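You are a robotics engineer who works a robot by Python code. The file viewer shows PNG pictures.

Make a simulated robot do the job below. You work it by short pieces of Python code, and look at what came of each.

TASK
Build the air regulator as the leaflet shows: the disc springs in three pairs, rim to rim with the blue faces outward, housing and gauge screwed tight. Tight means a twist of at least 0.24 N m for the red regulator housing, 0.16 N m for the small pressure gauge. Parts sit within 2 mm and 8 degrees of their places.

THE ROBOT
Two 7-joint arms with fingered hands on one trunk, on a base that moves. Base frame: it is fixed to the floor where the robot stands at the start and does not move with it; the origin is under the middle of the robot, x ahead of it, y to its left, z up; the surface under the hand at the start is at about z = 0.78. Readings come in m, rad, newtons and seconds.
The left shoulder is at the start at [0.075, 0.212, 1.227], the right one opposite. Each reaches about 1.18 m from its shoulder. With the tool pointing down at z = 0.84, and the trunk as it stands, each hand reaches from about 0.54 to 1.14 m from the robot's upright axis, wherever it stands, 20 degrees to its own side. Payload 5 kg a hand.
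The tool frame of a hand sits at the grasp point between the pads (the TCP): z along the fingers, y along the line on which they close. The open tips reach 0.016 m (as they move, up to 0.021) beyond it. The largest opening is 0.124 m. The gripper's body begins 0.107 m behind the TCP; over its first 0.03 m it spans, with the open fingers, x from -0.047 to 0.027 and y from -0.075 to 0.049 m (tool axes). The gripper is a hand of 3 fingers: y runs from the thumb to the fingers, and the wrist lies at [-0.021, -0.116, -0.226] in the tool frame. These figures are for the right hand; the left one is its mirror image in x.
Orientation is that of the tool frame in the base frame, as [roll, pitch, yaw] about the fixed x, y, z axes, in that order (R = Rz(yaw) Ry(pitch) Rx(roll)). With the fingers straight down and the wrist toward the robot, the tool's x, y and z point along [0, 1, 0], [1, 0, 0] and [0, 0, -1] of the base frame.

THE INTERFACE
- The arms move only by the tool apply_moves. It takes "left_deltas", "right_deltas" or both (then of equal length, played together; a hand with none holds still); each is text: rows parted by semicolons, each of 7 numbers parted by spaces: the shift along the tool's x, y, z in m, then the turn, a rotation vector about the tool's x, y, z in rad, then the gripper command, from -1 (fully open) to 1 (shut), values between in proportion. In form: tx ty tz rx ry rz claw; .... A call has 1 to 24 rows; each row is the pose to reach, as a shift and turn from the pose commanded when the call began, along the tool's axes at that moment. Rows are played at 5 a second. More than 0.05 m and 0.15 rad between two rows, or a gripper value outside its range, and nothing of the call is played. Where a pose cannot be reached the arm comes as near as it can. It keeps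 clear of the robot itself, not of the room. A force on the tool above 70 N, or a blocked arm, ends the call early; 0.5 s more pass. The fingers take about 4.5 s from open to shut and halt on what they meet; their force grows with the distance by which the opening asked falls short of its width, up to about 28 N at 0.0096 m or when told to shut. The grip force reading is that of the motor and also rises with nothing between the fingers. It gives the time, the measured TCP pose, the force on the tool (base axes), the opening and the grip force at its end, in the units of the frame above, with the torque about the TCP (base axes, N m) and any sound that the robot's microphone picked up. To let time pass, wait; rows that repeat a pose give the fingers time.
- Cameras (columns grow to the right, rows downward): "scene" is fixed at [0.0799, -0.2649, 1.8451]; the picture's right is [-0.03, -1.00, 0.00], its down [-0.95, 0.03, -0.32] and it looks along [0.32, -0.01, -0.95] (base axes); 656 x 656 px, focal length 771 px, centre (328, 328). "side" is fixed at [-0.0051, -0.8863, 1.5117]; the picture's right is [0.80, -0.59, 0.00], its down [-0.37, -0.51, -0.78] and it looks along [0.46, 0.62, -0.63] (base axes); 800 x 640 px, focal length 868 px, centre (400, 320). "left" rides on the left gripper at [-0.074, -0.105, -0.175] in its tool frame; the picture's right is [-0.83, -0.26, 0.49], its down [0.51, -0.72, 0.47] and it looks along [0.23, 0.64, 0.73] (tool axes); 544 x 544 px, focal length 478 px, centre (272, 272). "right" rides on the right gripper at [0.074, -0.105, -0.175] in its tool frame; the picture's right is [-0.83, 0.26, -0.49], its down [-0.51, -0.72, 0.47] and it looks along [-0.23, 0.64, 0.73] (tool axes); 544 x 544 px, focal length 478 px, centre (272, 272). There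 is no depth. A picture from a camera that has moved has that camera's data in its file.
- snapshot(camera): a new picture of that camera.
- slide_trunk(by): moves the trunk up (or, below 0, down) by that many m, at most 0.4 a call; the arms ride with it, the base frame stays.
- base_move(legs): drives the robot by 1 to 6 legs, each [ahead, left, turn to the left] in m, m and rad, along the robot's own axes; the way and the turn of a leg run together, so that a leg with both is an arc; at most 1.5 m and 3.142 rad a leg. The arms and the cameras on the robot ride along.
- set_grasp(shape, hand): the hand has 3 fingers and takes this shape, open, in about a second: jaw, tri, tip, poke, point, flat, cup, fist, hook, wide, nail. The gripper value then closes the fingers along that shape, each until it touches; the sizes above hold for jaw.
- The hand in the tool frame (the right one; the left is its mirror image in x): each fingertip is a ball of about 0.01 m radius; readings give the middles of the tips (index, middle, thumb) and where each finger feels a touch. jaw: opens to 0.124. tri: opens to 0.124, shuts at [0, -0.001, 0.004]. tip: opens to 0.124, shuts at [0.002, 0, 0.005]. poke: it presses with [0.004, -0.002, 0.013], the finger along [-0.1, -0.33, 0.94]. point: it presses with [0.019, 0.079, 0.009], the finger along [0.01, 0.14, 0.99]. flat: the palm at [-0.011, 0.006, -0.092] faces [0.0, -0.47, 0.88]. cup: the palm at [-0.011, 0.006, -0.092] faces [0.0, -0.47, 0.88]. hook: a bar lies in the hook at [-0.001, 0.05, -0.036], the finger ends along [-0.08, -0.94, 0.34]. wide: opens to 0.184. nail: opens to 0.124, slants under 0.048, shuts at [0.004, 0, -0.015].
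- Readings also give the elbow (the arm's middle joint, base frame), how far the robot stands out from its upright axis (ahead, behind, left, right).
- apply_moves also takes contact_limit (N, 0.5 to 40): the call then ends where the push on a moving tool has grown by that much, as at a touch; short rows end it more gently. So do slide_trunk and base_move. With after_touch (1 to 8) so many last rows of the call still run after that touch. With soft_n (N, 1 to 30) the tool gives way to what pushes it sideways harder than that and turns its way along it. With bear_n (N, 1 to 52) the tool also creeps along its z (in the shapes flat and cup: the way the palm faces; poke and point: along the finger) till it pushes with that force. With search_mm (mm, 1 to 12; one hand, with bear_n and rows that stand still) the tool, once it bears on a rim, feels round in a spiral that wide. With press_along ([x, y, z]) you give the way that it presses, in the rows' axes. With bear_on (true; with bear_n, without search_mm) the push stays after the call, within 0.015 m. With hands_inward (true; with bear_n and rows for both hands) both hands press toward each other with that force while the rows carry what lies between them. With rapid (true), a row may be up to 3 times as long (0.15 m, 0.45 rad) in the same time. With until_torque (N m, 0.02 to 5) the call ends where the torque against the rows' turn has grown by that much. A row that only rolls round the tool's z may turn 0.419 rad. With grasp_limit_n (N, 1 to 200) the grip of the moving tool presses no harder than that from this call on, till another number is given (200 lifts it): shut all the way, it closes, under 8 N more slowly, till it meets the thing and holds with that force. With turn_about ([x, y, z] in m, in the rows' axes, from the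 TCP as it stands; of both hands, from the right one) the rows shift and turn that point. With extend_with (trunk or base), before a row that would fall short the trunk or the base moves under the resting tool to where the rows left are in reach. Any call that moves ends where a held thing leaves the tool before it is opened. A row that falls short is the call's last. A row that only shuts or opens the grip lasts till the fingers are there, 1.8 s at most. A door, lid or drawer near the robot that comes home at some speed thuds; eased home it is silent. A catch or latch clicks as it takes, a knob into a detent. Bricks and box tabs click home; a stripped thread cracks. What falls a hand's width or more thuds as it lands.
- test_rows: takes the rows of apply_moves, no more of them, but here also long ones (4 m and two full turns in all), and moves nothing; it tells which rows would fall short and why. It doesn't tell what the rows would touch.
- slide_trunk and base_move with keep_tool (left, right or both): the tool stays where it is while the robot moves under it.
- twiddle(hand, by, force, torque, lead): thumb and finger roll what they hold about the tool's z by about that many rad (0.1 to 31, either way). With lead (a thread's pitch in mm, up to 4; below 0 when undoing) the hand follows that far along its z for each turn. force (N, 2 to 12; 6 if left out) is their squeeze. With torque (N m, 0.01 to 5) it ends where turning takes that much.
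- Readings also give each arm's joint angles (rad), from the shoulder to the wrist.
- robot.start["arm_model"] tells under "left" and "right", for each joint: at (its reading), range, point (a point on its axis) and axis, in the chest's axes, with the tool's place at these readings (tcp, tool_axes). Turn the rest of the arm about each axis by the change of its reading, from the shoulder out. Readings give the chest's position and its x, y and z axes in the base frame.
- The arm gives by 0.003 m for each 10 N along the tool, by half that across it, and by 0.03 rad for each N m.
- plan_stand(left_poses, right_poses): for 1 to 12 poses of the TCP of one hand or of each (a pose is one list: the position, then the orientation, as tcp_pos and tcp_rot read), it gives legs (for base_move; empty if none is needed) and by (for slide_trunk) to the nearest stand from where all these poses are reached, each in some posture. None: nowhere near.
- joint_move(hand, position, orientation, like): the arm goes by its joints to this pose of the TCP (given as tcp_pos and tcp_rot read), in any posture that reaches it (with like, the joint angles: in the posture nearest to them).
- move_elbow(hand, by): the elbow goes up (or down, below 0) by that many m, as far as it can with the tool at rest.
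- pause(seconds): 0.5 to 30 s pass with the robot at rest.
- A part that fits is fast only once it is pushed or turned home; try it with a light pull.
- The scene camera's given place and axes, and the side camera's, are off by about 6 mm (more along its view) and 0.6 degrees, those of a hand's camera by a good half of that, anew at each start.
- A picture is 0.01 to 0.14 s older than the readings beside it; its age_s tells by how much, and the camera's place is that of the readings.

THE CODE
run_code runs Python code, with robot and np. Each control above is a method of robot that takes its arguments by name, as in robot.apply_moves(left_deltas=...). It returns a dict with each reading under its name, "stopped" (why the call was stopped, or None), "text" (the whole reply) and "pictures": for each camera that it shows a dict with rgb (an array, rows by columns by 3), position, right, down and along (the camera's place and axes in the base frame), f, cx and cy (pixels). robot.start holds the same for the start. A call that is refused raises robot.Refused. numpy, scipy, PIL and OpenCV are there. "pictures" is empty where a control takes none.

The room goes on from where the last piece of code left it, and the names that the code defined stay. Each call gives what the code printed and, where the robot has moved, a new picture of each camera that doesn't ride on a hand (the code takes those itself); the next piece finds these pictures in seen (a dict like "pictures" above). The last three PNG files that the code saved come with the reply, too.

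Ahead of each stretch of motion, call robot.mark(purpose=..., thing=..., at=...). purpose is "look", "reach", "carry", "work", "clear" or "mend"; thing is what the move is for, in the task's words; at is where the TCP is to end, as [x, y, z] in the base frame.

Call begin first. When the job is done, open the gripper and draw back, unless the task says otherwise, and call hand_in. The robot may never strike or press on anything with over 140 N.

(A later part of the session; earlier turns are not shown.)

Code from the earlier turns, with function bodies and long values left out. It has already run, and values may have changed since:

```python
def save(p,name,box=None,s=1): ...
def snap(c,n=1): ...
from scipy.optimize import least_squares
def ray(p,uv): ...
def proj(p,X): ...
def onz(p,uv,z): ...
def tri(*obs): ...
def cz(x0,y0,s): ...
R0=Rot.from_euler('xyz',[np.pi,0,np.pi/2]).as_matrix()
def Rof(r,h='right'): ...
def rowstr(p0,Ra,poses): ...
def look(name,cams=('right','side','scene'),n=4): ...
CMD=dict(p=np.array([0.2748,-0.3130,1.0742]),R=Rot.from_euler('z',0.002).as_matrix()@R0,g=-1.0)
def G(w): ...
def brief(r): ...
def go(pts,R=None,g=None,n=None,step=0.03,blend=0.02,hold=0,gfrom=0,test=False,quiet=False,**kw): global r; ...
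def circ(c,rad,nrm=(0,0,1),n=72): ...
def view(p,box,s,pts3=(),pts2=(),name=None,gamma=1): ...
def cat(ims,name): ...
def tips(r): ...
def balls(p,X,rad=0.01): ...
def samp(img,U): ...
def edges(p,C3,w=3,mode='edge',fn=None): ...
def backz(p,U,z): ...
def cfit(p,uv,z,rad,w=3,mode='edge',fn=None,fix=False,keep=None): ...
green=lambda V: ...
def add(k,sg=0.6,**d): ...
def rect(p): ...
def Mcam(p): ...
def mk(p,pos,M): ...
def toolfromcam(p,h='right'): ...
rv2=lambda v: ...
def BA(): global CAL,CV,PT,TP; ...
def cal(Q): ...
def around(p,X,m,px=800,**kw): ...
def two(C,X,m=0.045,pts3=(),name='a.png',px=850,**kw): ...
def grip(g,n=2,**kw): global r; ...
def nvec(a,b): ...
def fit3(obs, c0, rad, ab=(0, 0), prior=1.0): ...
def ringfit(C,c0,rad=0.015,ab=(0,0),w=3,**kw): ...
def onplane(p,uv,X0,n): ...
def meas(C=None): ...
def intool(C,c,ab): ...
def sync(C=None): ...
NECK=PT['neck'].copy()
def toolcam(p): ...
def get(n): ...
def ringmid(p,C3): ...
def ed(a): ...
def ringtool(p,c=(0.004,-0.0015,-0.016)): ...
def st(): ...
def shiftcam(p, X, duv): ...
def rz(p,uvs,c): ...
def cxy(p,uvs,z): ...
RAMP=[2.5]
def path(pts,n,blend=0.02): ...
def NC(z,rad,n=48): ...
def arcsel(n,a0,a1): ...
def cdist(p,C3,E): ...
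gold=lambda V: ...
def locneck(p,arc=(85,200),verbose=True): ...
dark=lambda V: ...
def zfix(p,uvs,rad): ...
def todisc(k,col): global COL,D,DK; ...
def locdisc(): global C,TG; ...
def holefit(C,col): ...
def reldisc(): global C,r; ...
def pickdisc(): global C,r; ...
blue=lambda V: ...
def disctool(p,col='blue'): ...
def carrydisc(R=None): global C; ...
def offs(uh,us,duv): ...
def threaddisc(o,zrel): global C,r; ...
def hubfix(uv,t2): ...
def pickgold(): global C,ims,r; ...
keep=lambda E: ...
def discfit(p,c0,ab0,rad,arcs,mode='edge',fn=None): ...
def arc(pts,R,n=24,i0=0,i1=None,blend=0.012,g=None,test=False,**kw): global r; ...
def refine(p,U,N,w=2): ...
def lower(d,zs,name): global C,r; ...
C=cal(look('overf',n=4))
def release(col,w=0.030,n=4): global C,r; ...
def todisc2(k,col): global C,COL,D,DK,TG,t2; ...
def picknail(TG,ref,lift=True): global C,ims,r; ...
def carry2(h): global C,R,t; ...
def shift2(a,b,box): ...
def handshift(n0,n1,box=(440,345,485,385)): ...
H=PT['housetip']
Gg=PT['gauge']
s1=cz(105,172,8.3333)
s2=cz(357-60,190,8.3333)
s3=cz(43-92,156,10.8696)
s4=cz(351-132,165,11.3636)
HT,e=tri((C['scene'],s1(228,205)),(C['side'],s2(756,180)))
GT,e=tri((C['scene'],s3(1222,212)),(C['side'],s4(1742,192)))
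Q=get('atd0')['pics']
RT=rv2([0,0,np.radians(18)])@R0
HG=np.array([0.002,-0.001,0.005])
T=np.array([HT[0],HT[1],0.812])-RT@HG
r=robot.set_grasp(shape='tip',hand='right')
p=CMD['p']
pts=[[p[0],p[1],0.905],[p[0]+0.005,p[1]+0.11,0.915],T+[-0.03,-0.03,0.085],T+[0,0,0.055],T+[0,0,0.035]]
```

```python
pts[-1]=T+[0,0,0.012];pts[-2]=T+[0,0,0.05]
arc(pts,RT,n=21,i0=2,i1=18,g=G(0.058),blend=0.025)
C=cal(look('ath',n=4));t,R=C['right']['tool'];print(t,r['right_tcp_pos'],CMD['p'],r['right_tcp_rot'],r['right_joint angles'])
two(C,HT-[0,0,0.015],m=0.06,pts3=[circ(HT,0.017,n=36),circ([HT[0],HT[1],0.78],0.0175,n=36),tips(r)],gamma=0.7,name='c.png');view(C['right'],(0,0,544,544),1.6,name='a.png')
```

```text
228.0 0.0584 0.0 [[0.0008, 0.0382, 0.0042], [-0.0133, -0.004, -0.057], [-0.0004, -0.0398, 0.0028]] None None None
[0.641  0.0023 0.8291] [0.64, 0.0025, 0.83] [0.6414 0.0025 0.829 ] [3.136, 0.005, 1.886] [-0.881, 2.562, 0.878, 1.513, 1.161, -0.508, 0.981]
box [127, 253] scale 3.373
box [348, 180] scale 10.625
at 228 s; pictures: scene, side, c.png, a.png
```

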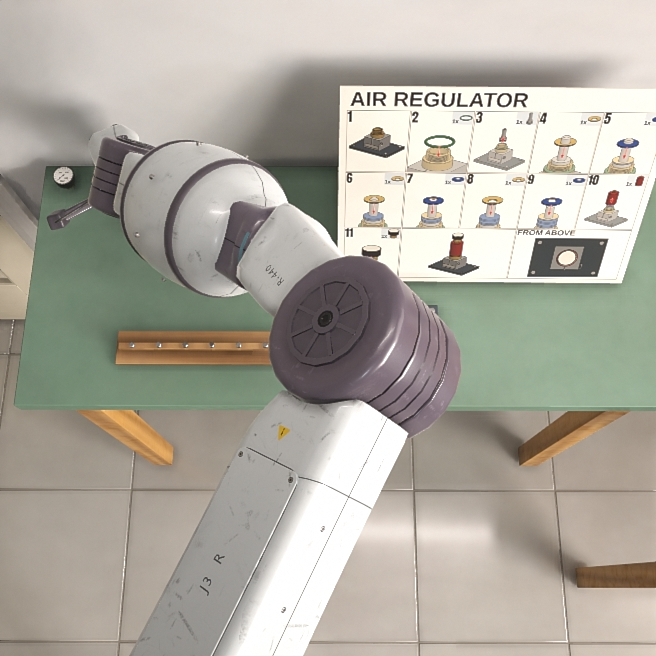

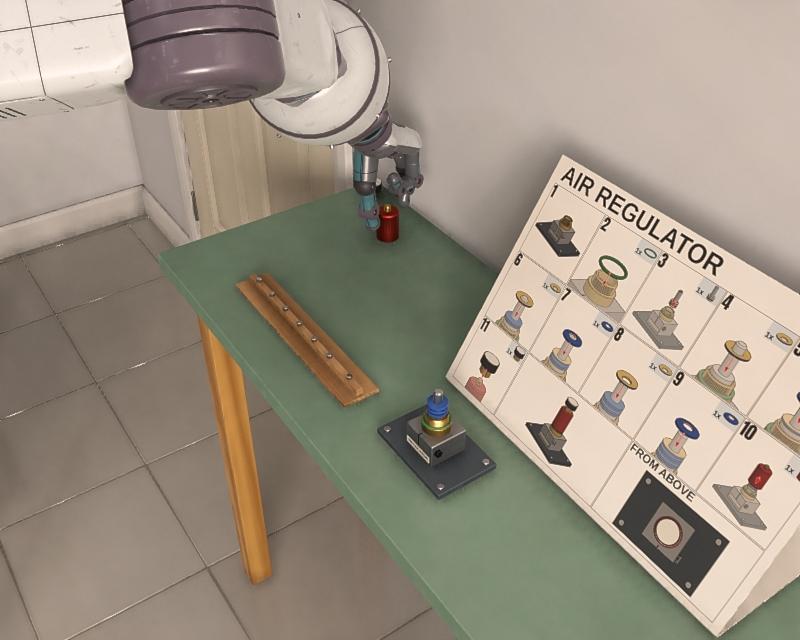

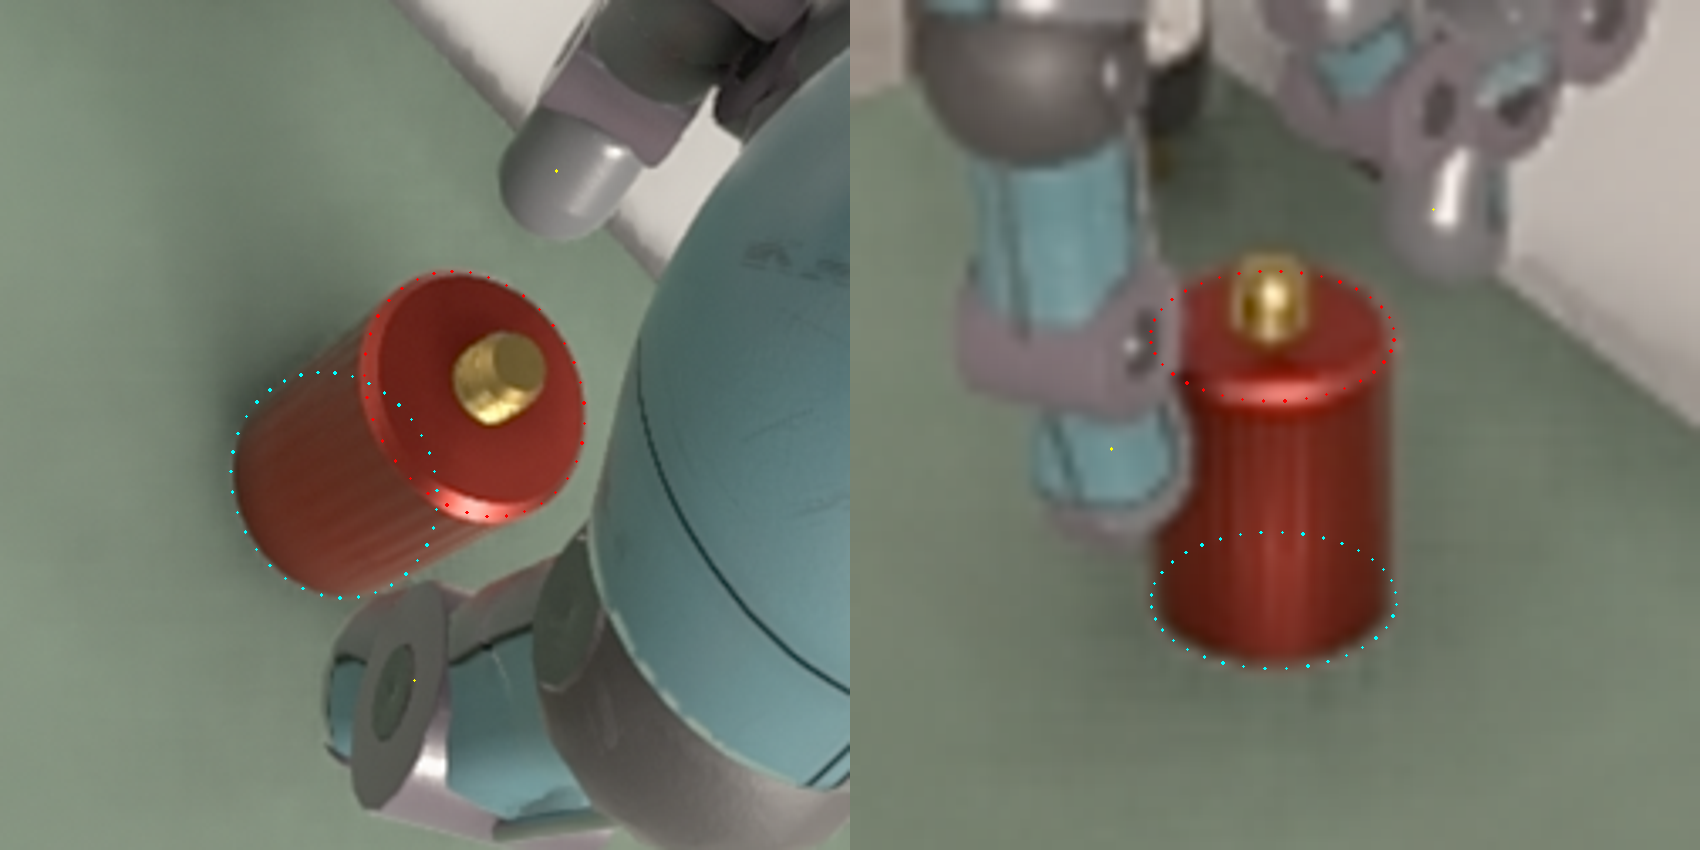

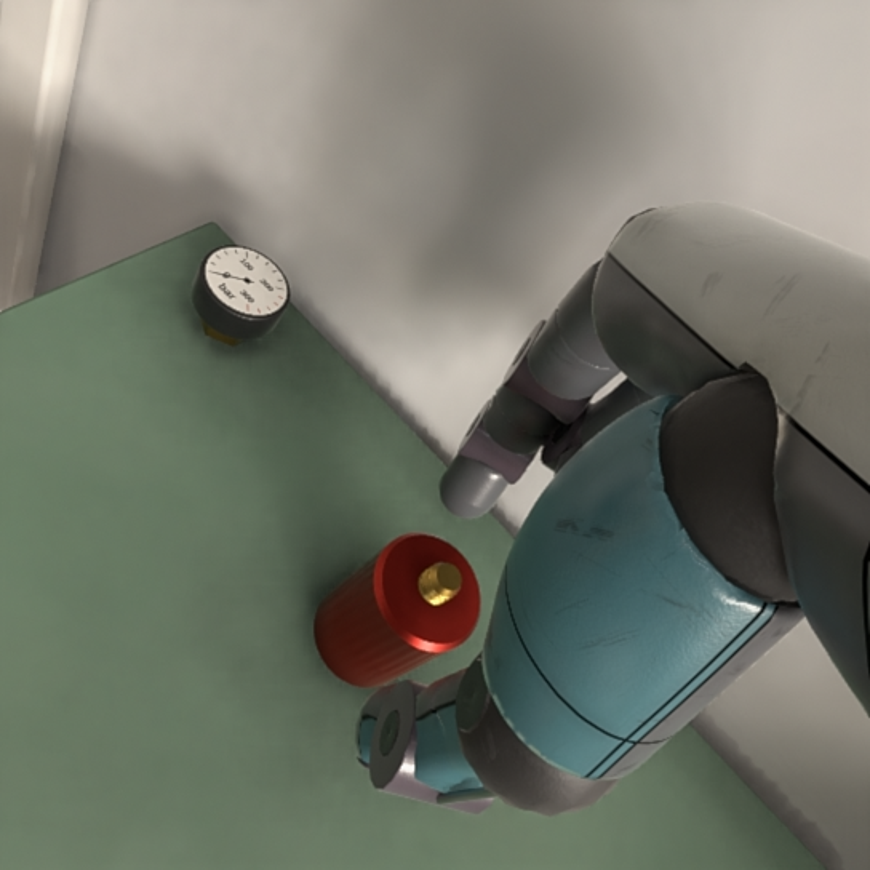

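```python
go([T+RT@[0.0008,0.0003,0]],n=4,quiet=True)
r=robot.apply_moves(right_deltas='0 0 0 0 0 0 1',grasp_limit_n=12);CMD['g']=1;st();print(r['right_ft_force'])
C=cal(look('griph',n=4));t,R=C['right']['tool'];print(t,R.T@(HT-t))
two(C,HT-[0,0,0.015],m=0.05,pts3=[circ(HT,0.017,n=36),circ([HT[0],HT[1],0.78],0.0172,n=36)],gamma=0.7,name='b.png')
```

```text
cmd [0.6414 0.0034 0.817 ] meas-cmd [-0.0005  0.0005  0.0006]
231.1 0.0303 11.8 [[0.0009, 0.0224, 0.006], [-0.0136, -0.0036, -0.0635], [0.0002, -0.0272, 0.0032]] [[0.0013, 0.0166, 0.0043], None, [0.0012, -0.0196, 0.0025]] [0.26, 0.16, -0.1] None
[0.4, 0.1, -1.3]
[0.6403 0.0041 0.8174] [ 0.0001 -0.0004 -0.0066]
box [160, 264] scale 3.8991
box [355, 187] scale 12.8788
at 231 s; pictures: scene, side, b.png
```

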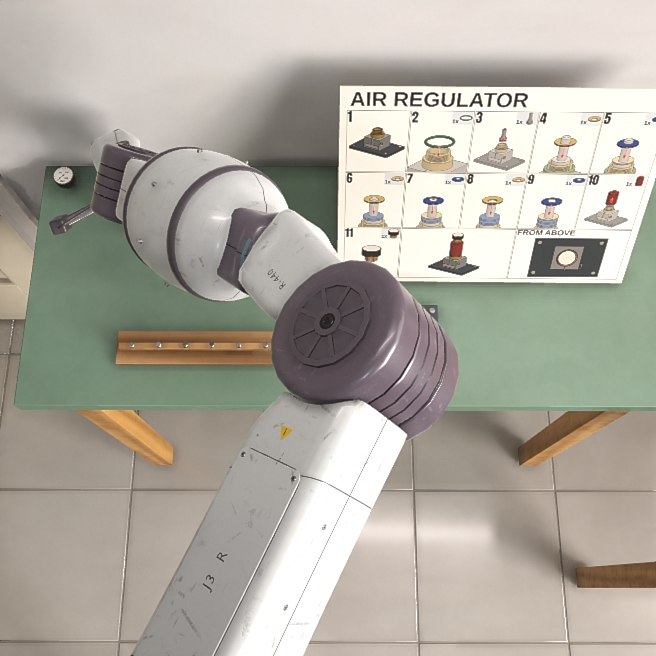

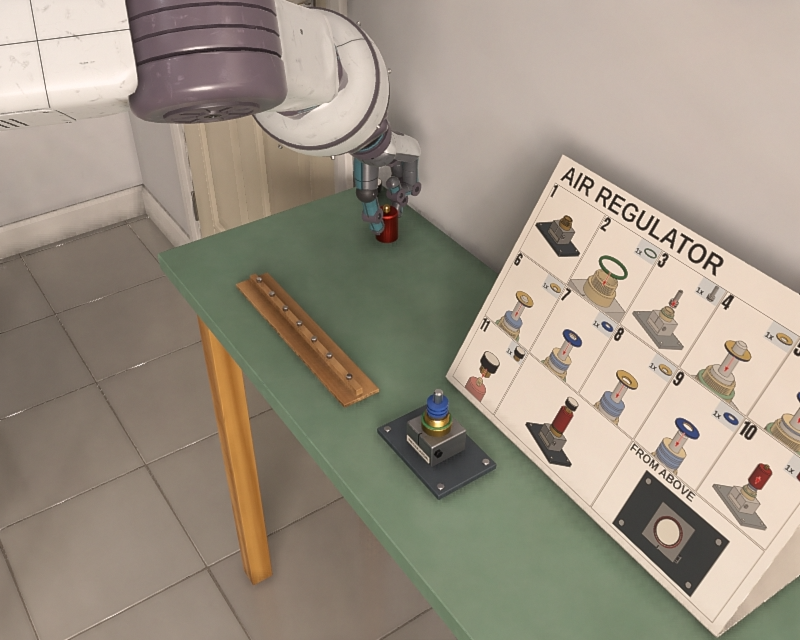

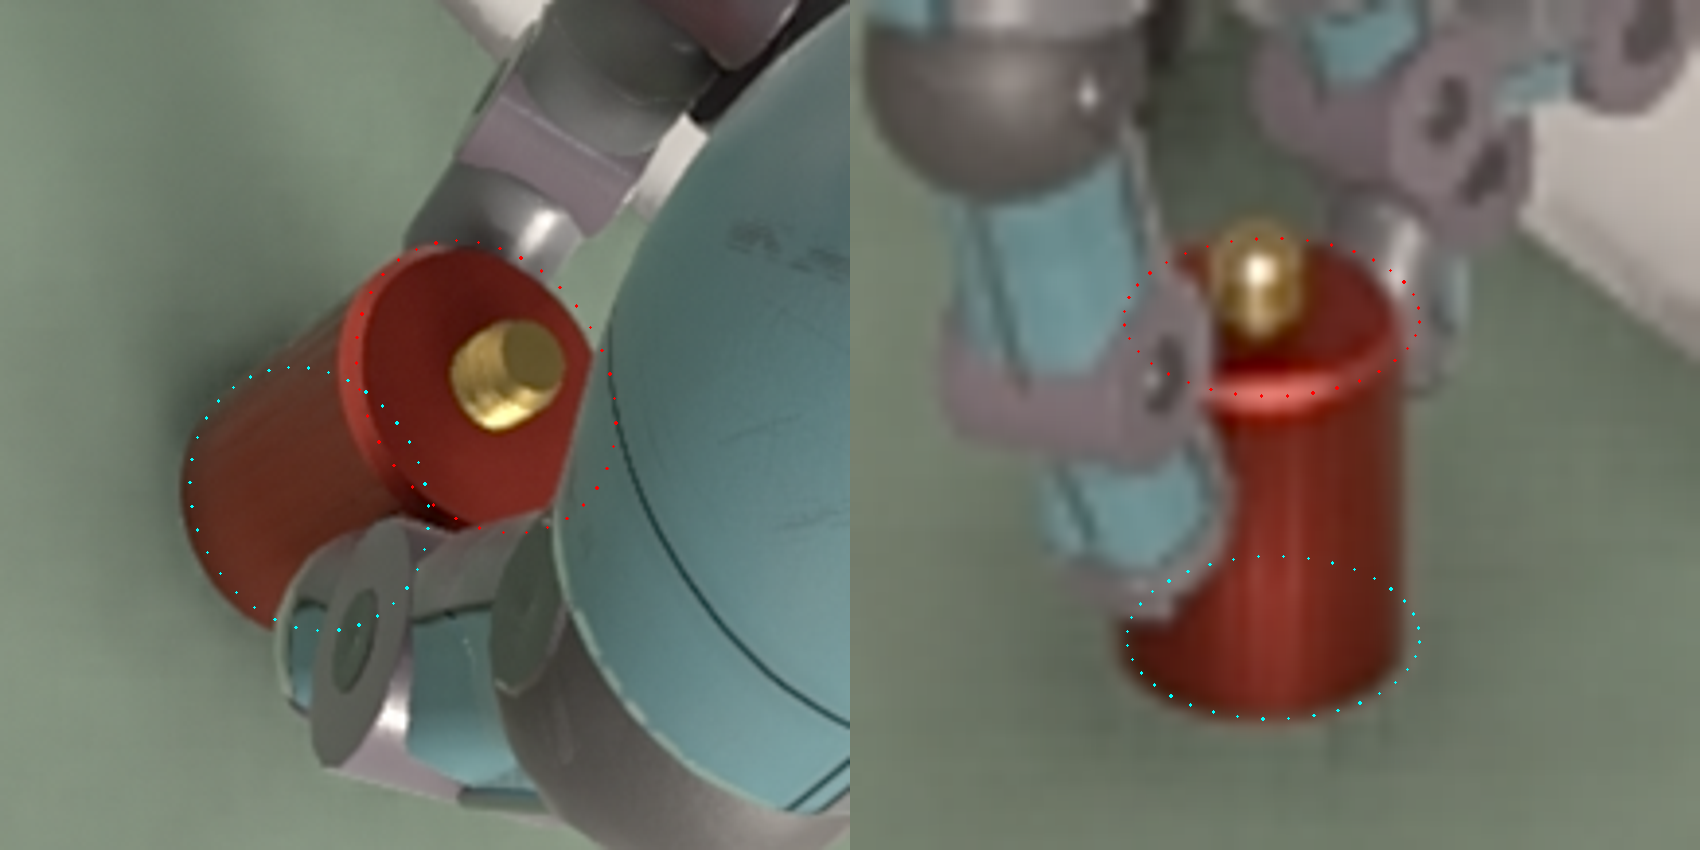

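```python
RH=rv2([0,0,np.radians(-15)])@CMD['R']
HB=np.array([0.0011,-0.0016,0.0372])
AX=np.array([NECK[0],NECK[1],0.])
T=AX+[0,0,0.864]-RH@HB
robot.mark(purpose='carry',thing='red regulator housing',at=(T-[0,0,0.025]).tolist())
p=CMD['p'];top=T[2]+0.026
RAMP[0]=4
arc([p+[0,0,0.04],p+[-0.04,-0.03,0.085],[0.45,-0.27,top],[T[0],T[1],top],T],RH,n=24,i0=3,i1=20,blend=0.016)
RAMP[0]=2.5
C=cal(look('overh',n=5));C['right']=locneck(C['right']);t,R=C['right']['tool'];print(r['right_tcp_pos'],r['right_tcp_rot'],t+R@HB-AX,r['right_ft_force'])
two(C,AX+[0,0,0.87],m=0.05,pts3=[circ(t+R@HB,0.017,n=36),circ(t+R@(HB-[0,0,0.044]),0.017,n=36)],gamma=0.7,name='c.png')
```

```text
236.2 0.0303 12.0 [[0.0009, 0.0224, 0.006], [-0.0129, -0.0025, -0.071], [0.0002, -0.0272, 0.0032]] [[0.0005, 0.0153, 0.005], None, [0.0012, -0.0188, 0.0028]] None None
loc shift [0.6244 0.9153] res 0.02 37 tool [ 0.4296 -0.3801  0.9005] vs cmd [-0.0003 -0.0005 -0.0007]
[0.4296, -0.3814, 0.9013] [3.138, -0.001, 1.626] [-0.0001 -0.0005  0.8633] [0.4, 0.3, -0.3]
box [142, 285] scale 4.1667
box [391, 346] scale 9.0426
at 236 s; pictures: scene, side, c.png
```

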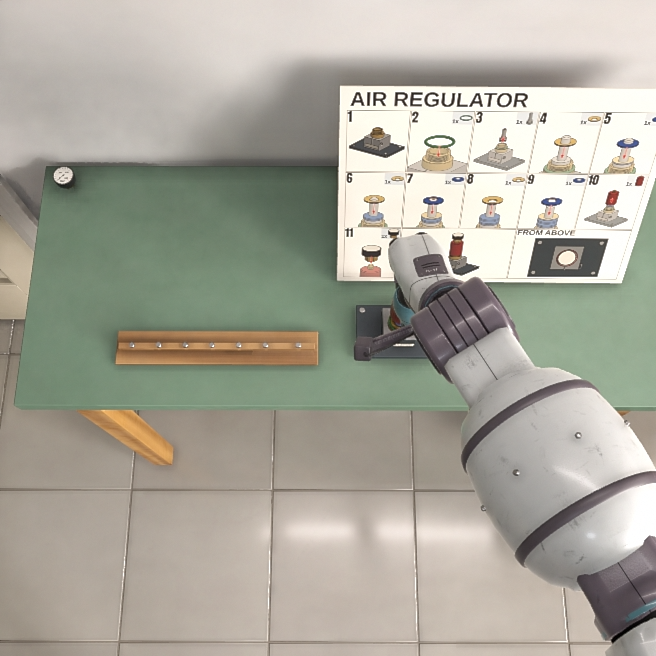

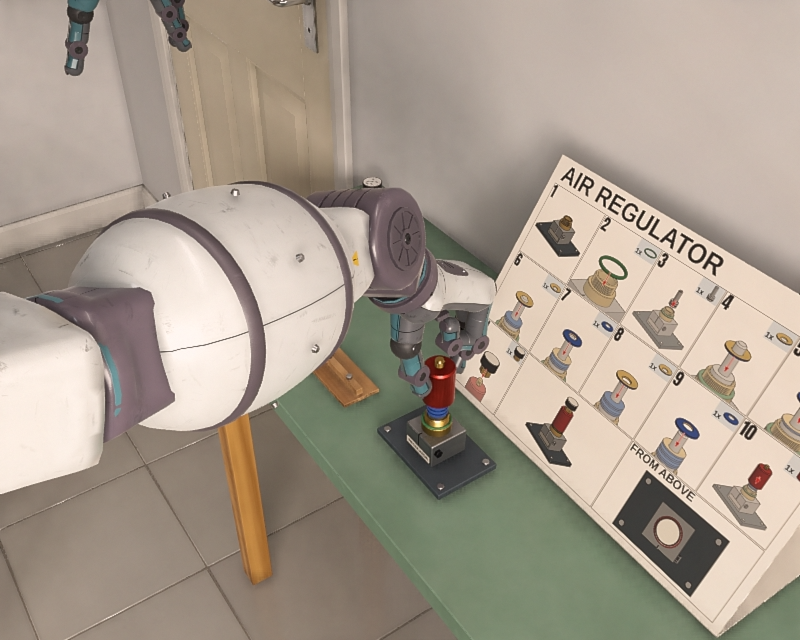

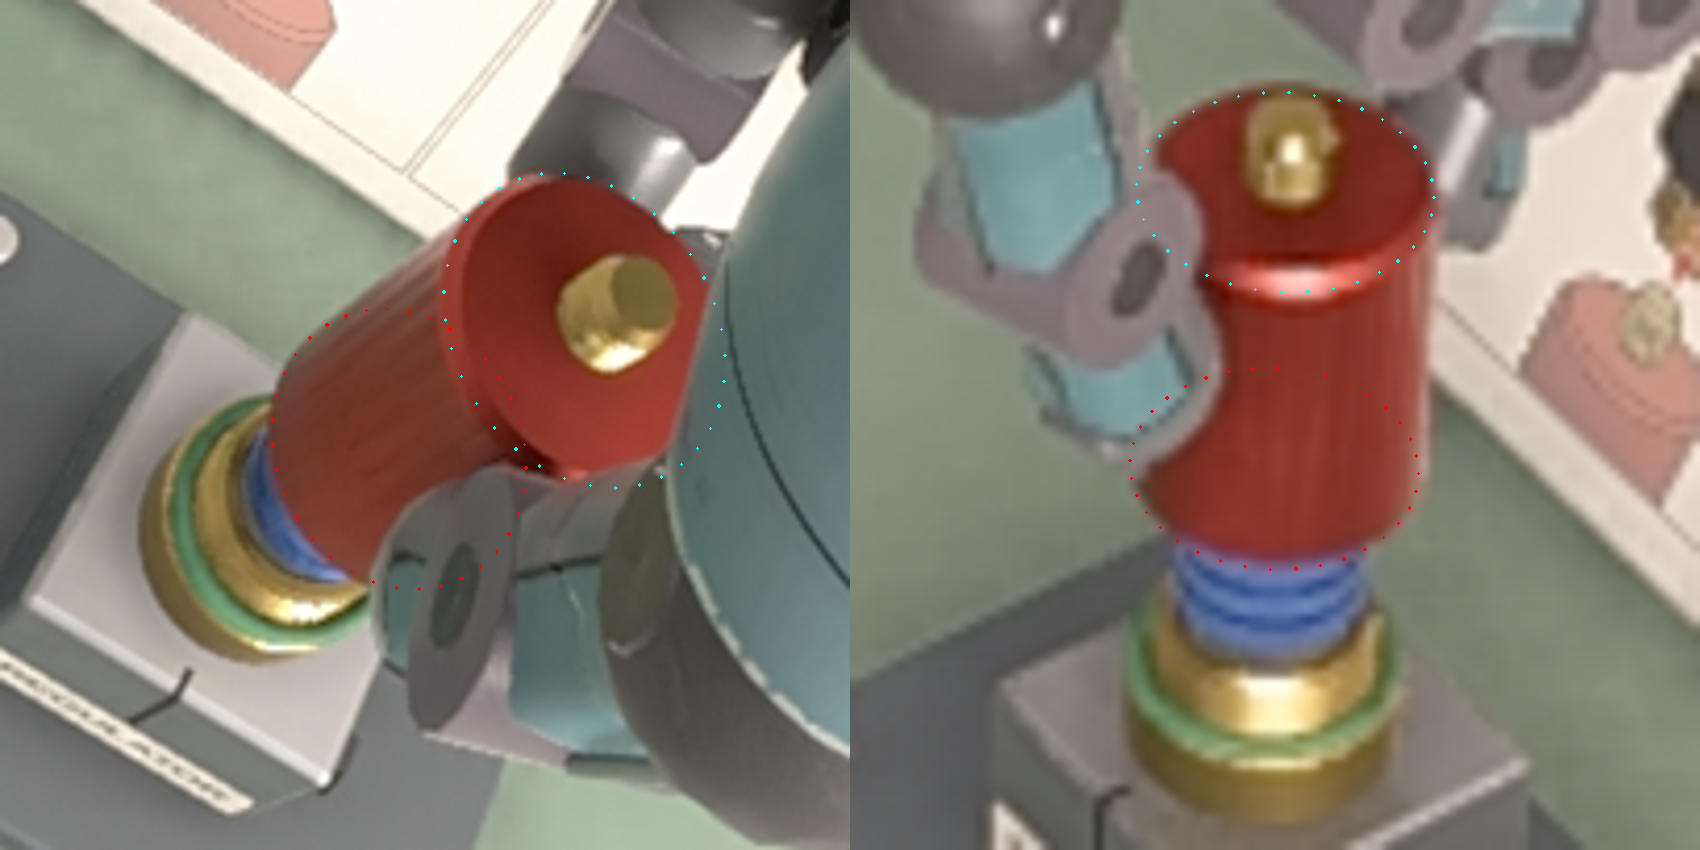

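```python
def sil(p,c,nrm,rad,side,ss):
    v=np.asarray(p['position'])-c;v=v-nrm*(v@nrm);d=np.linalg.norm(v);v/=d;w=np.cross(nrm,v);a=np.arccos(rad/d)
    return c+rad*(np.cos(a)*v+side*np.sin(a)*w)+np.outer(ss,nrm)
def cylfit(Cc,c,rad,use,w=3):
    q=np.array([c[0],c[1],0,0,rad]);z=c[2]
    for ww in(w,1.5):
        obs=[]
        for k,side,s0,s1 in use:
            p=Cc[k];cc=np.array([q[0],q[1],z]);ss=np.linspace(s0,s1,20);U=proj(p,sil(p,cc,nvec(*q[2:4]),q[4],side,ss));d=U[-1]-U[0];d/=np.linalg.norm(d)
            obs.append((k,side,refine(p,U,np.tile([d[1],-d[0]],(20,1)),ww)))
        def f(q):
            o=[]
            for k,side,E in obs:
                U=proj(Cc[k],sil(Cc[k],np.array([q[0],q[1],z]),nvec(*q[2:4]),q[4],side,np.array([0,0.04])));d=U[1]-U[0];d/=np.linalg.norm(d);o.append((E-U[0])@[d[1],-d[0]])
            return np.concatenate(o+[[(q[4]-rad)*3000]])
        s=least_squares(f,q,loss='cauchy',f_scale=0.4,x_scale=[1e-3,1e-3,.02,.02,1e-3]);q=s.x
    return q,np.median(np.abs(s.fun)),obs
Qa=cal(get('ath')['pics']);qa,e,_=cylfit(Qa,np.array([HT[0],HT[1],0.78]),0.017,[('right',1,0.003,0.04),('right',-1,0.003,0.04),('side',1,0.003,0.04),('side',-1,0.002,0.008)]);print('on table',qa,e)
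q,e,obs=cylfit(C,t+R@HB,qa[4],[('right',-1,0.003,0.04),('side',1,0.003,0.038)]);print(q[:2]-AX[:2],np.degrees(q[2:4]),q[4],e)
ra=cz(142,285,4.1667);sa=cz(391-94,346,9.0426)
Eh=np.array([ra(*u) for u in[(272,420),(276,385),(295,347),(273,460),(288,510),(320,555),(355,580)]]);Es=np.array([sa(*u) for u in[(1140,495),(1175,535),(1230,560),(1280,565),(1340,556),(1395,527),(1423,480)]])
print('bottom',fit3([(C['right'],Eh),(C['side'],Es)],t+R@HB,0.0169,prior=0.001)[0]-AX)
print('stud top',tri((C['right'],ra(644,291)),(C['side'],sa(1288,122)))[0]-AX)
cat([around(C[k],AX+[0,0,0.87],0.05,850,pts2=[E for kk,_,E in obs if kk==k],pts3=[circ(AX+[0,0,0.8198],0.0169,n=36),circ(AX+[0,0,0.8645],0.0169,n=36)],gamma=0.7) for k in('right','side')],'b.png')
```

```text
on table [ 0.6395  0.0037 -0.0031  0.0114  0.0169] 0.08887459357849568
[ 0.0013 -0.0009] [-2.8235  0.7109] 0.016945721701335195 0.1765246676046761
bottom [0.0003 0.     0.863 ]
stud top [-0.0005 -0.0006  0.918 ]
box [142, 285] scale 4.1667
box [391, 346] scale 9.0426
at 236 s; pictures: b.png
```

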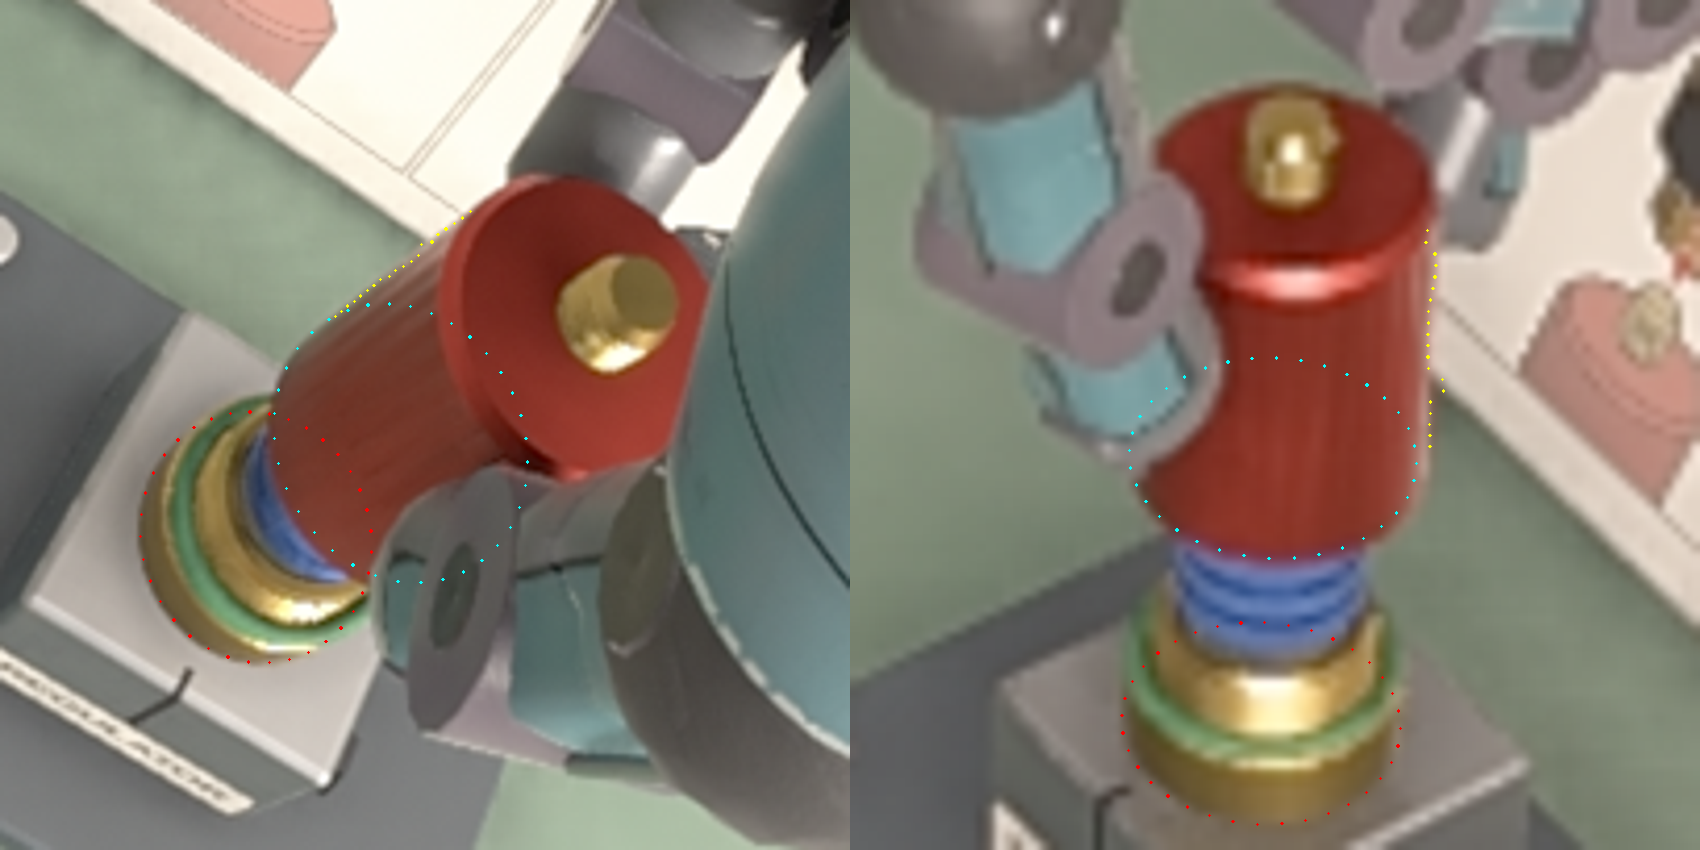

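```python
p=CMD['p'].copy();d=np.array([-0.0003,0.0002,0]);zs=[0.0008,0.003,0.006,0.0095,0.013,0.0165,0.0195,0.0215,0.023,0.0245,0.026,0.0275,0.029,0.0305]
r=robot.apply_moves(right_deltas=rowstr(p,CMD['R'],[(p+d-[0,0,z],CMD['R'],1) for z in zs]),contact_limit=4);CMD['p']=p+d-[0,0,zs[-1]];brief(r)
C=cal(look('onh',n=5));C['right']=locneck(C['right']);t,R=C['right']['tool'];print(t+R@HB-AX)
if r['stopped']: CMD['p'][2]=meas(C)[2]
zb=(t+R@HB)[2]
two(C,AX+[0,0,0.855],m=0.05,pts3=[circ(AX+[0,0,zb],0.017,n=36),circ(AX+[0,0,zb+0.044],0.017,n=36)],gamma=0.7,name='a.png')
```

```text
clock: 239.6
right_tcp_pos: [0.4304, -0.38, 0.8741]
right_tcp_rot: [3.136, -0.001, 1.626]
right_ft_force: [0.6, -1.0, 0.7]
right_moment: [0.0, -0.01, -0.01]
right_gripper_width: 0.0297
right_gripper_force: 12.3
right_shape: tip
right_fingertips: [[0.0027, 0.0231, 0.0047], [-0.0129, -0.0025, -0.071], [0.0007, -0.0272, 0.0023]]
right_touch: [[0.0014, 0.0162, 0.0056], -, [0.002, -0.019, 0.0031]]
right_joint angles: [-0.483, 1.684, 0.646, 1.878, 1.185, -0.642, 0.557]
right_elbow: [-0.0852, -0.5369, 1.2444]
right joints allow a turn about the tool's z of: [2.618, -3.142]
chest position: [-0.1813, 0.1484, 1.2362]
stopped in row 14 (right hand): the force on the tool changed by as much as was asked; the commanded pose now lies on the row's line, as far along as the tool got
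loc shift [0.9472 0.6353] res 0.09 38 tool [ 0.4294 -0.3792  0.8747] vs cmd [-0.0002  0.0002  0.004 ]
[-0.0003  0.0004  0.8375]
box [151, 276] scale 4.0476
box [390, 356] scale 9.0426
at 240 s; pictures: scene, side, a.png
```

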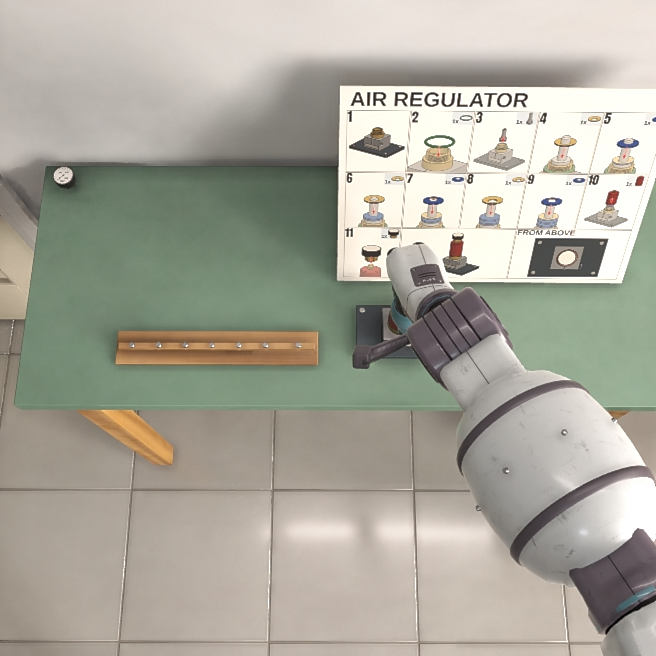

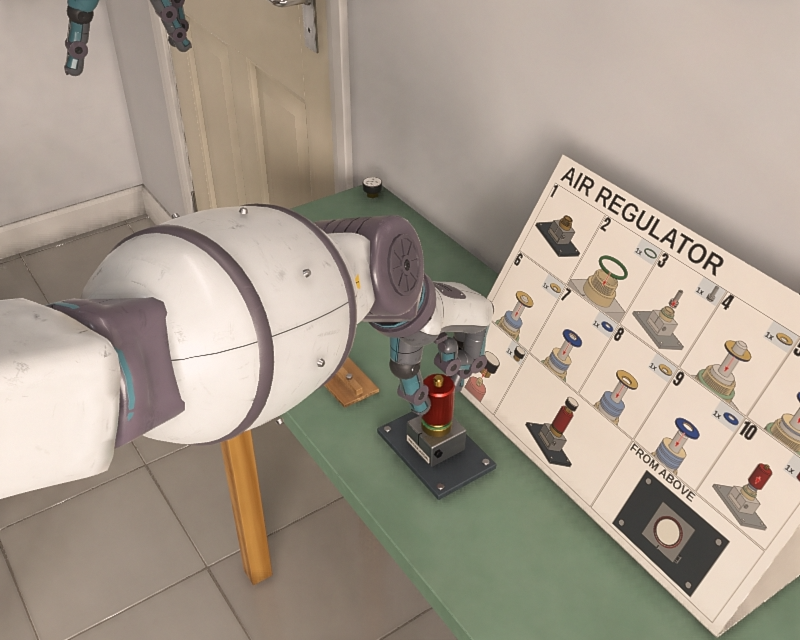

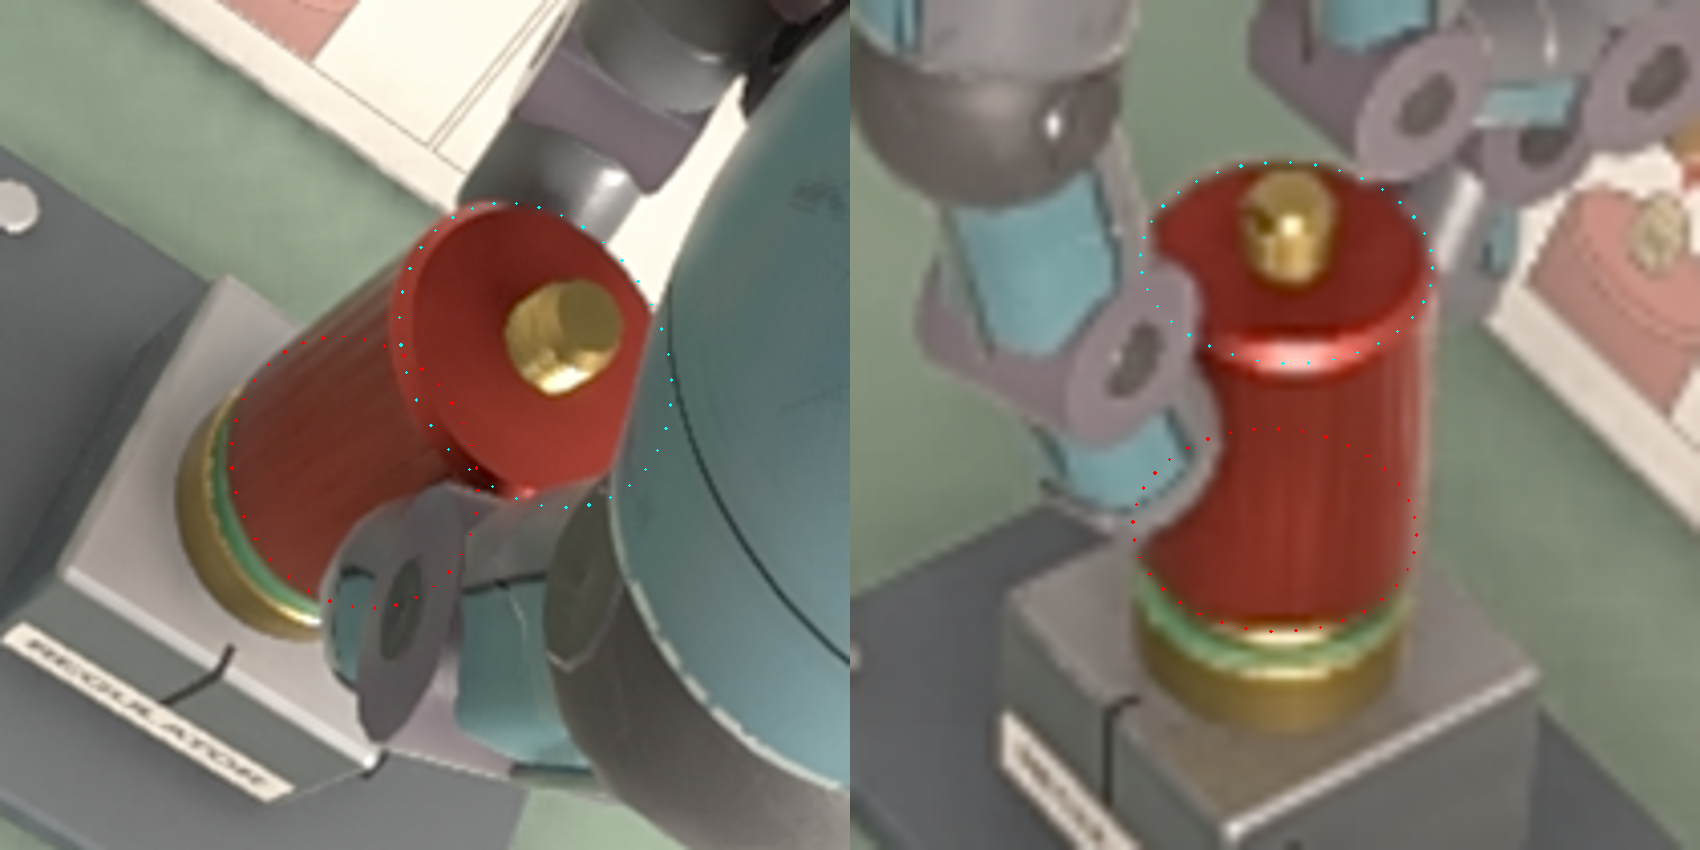

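```python
robot.mark(purpose='work',thing='red regulator housing',at=(CMD['p']-[0,0,0.006]).tolist())
r=robot.twiddle(hand='right',by=6.3,force=8,torque=0.15,lead=2.0);brief(r)
C=cal(look('tw1',n=5));C['right']=locneck(C['right']);sync(C)
two(C,AX+[0,0,0.855],m=0.05,pts3=[circ(AX+[0,0,zb],0.017,n=36),circ(AX+[0,0,zb+0.044],0.017,n=36)],gamma=0.7,name='b.png')
```

```text
clock: 260.1
right_tcp_pos: [0.4296, -0.3796, 0.8714]
right_tcp_rot: [3.136, -0.001, 1.626]
right_ft_force: [-0.2, -0.3, -0.4]
right_moment: [-0.02, 0.03, -0.03]
right_gripper_width: 0.029
right_gripper_force: 0.1
right_shape: tip
right_fingertips: [[0.012, 0.0249, 0.0049], [-0.013, -0.0048, -0.0617], [-0.0102, -0.0284, 0.0048]]
right_joint angles: [-0.487, 1.686, 0.644, 1.876, 1.182, -0.639, 0.562]
right_elbow: [-0.0849, -0.534, 1.2453]
chest position: [-0.1812, 0.1484, 1.2362]
fingers rolled: 6.336
strokes: 10
loc shift [ 2.2755 -1.429 ] res 0.08 38 tool [ 0.4292 -0.3791  0.8724] vs cmd [-0.0003  0.0003 -0.002 ]
box [152, 273] scale 4.0094
box [390, 356] scale 9.0426
at 260 s; pictures: scene, side, b.png
```

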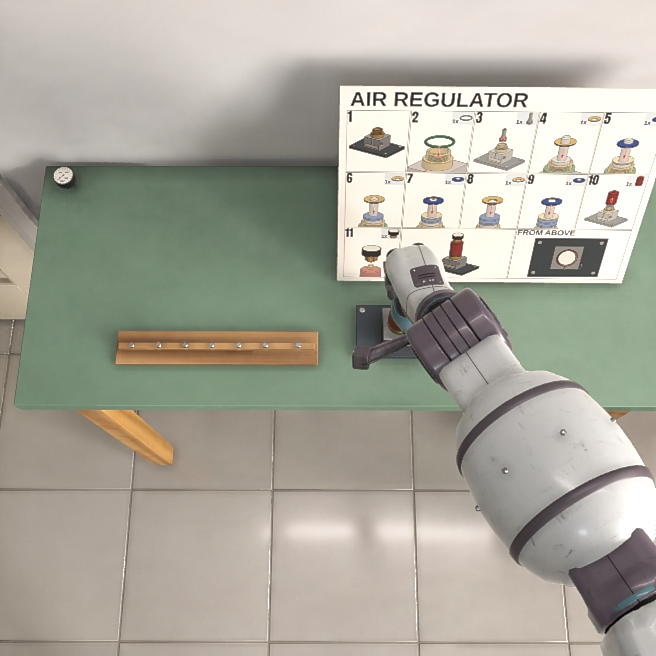

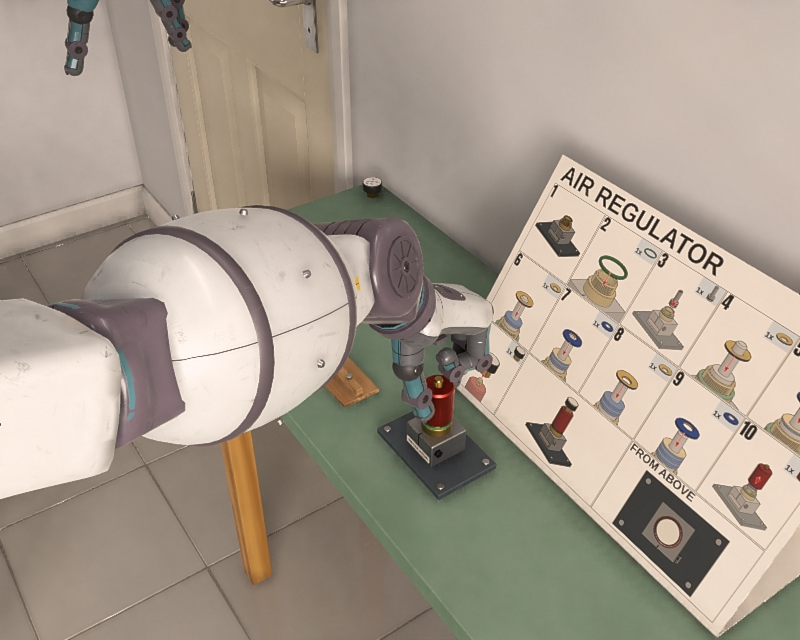

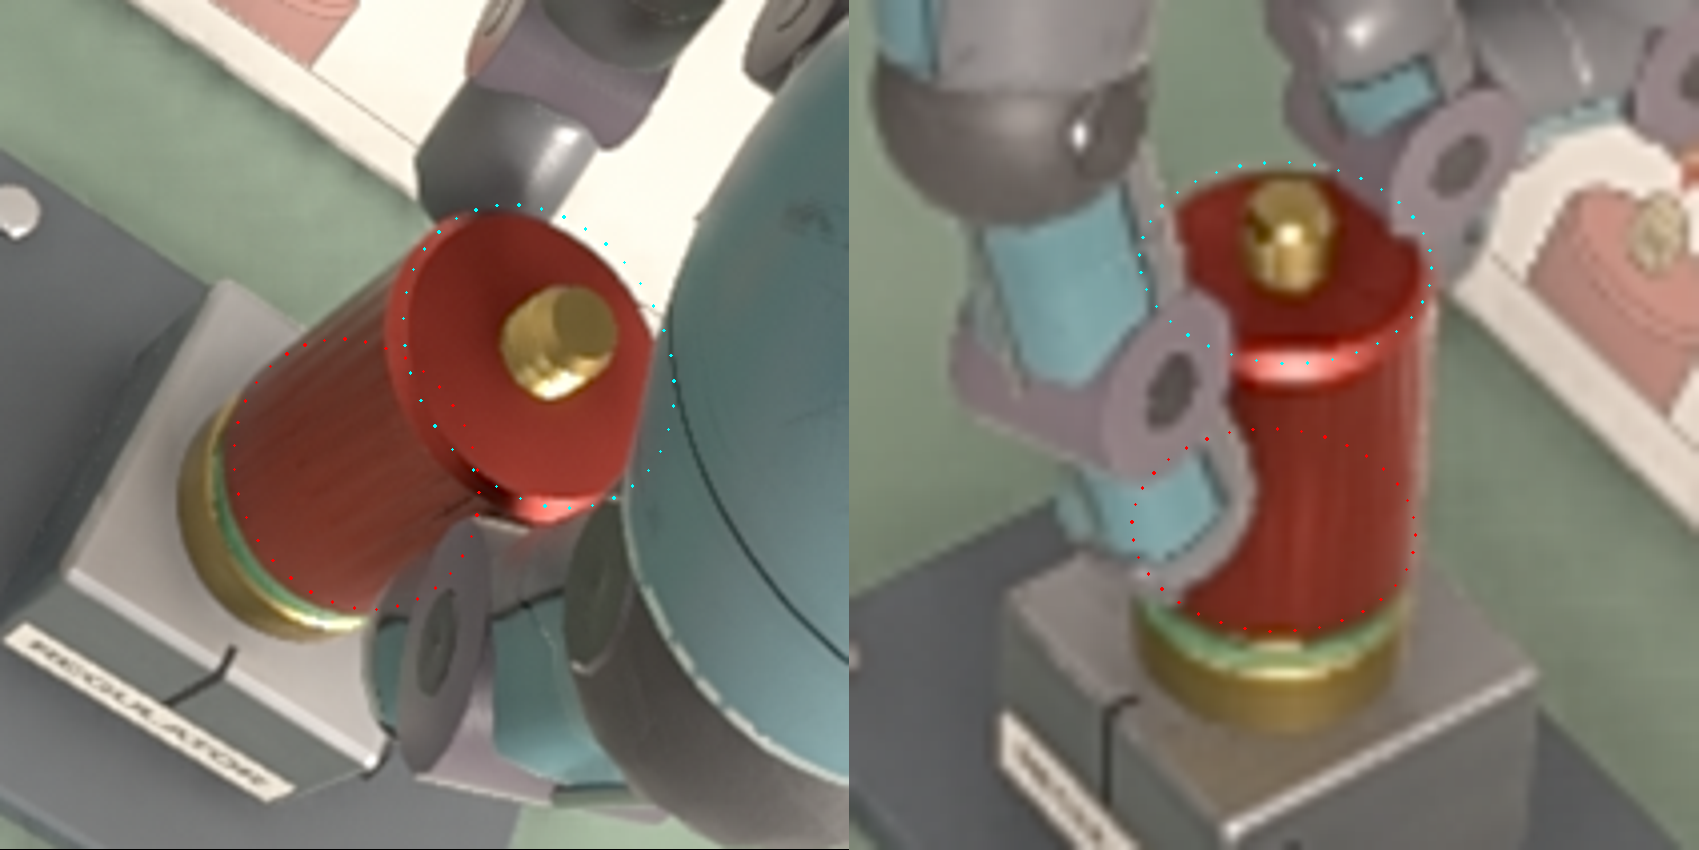

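```python
def hz(n):
    A=get('onh')['pics']['side'];B=get(n)['pics']['side'];du=shift2(A,B,(430,372,448,390));X=AX+[0,0,0.886];j=(proj(C['side'],X+[0,0,0.001])-proj(C['side'],X));return du,du@j/(j@j)
print(hz('tw1'))
r=robot.twiddle(hand='right',by=19,force=8,torque=0.15,lead=1.5);brief(r)
C=cal(look('tw2',n=5));C['right']=locneck(C['right']);sync(C)
two(C,AX+[0,0,0.855],m=0.05,pts3=[circ(AX+[0,0,zb],0.017,n=36),circ(AX+[0,0,zb+0.044],0.017,n=36)],gamma=0.7,name='c.png');print(hz('tw2'))
```

```text
(array([-0.063 ,  0.9483]), np.float64(-1.3619889859390737))
clock: 312.6
right_tcp_pos: [0.4301, -0.3794, 0.8693]
right_tcp_rot: [3.137, -0.013, 0.882]
right_ft_force: [-0.8, 0.7, 1.0]
right_mean force: [-0.06, -0.12, 0.07]
right_moment: [-0.02, -0.03, 0.0]
right_gripper_width: 0.0371
right_gripper_force: 0.1
right_shape: tip
right_fingertips: [[0.0021, 0.0275, 0.0065], [-0.0128, -0.003, -0.0608], [0.0001, -0.0303, 0.0023]]
right_joint angles: [-0.55, 1.815, 0.658, 1.972, 0.808, -1.068, 1.623]
right_elbow: [-0.0319, -0.5229, 1.2716]
chest position: [-0.1812, 0.1484, 1.2362]
fingers rolled: 13.038
strokes: 20
stopped: the twist at the wrist rose to the torque asked for
loc shift [0.9367 0.3146] res 0.1 23 tool [ 0.4292 -0.3787  0.8697] vs cmd [-0.0003  0.0006 -0.0022]
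box [156, 271] scale 3.972
box [390, 356] scale 9.0426
Traceback (most recent call last):
  File "code119", line 6, in <module>
    two(C,AX+[0,0,0.855],m=0.05,pts3=[circ(AX+[0,0,zb],0.017,n=36),circ(AX+[0,0,zb+0.044],0.017,n=36)],gamma=0.7,name='c.png');print(hz('tw2'))
                                                                                                                                     ~~^^^^^^^
  File "code119", line 2, in hz
    A=get('onh')['pics']['side'];B=get(n)['pics']['side'];du=shift2(A,B,(430,372,448,390));X=AX+[0,0,0.886];j=(proj(C['side'],X+[0,0,0.001])-proj(C['side'],X));return du,du@j/(j@j)
                                                             ~~~~~~^^^^^^^^^^^^^^^^^^^^^^^
  File "code103", line 14, in shift2
    _,W=cv2.findTransformECC(A,B,W,cv2.MOTION_TRANSLATION,(3,200,1e-6),None,1);return W[:,2]-box[:2]
        ~~~~~~~~~~~~~~~~~~~~^^^^^^^^^^^^^^^^^^^^^^^^^^^^^^^^^^^^^^^^^^^^^^^^^^
cv2.error: OpenCV(4.12.0) /io/opencv/modules/video/src/ecc.cpp:589: error: (-7:Iterations do not converge) The algorithm stopped before its convergence. The correlation is going to be minimized. Images may be uncorrelated or non-overlapped in function 'findTransformECC'
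at 313 s; pictures: scene, side, c.png
```

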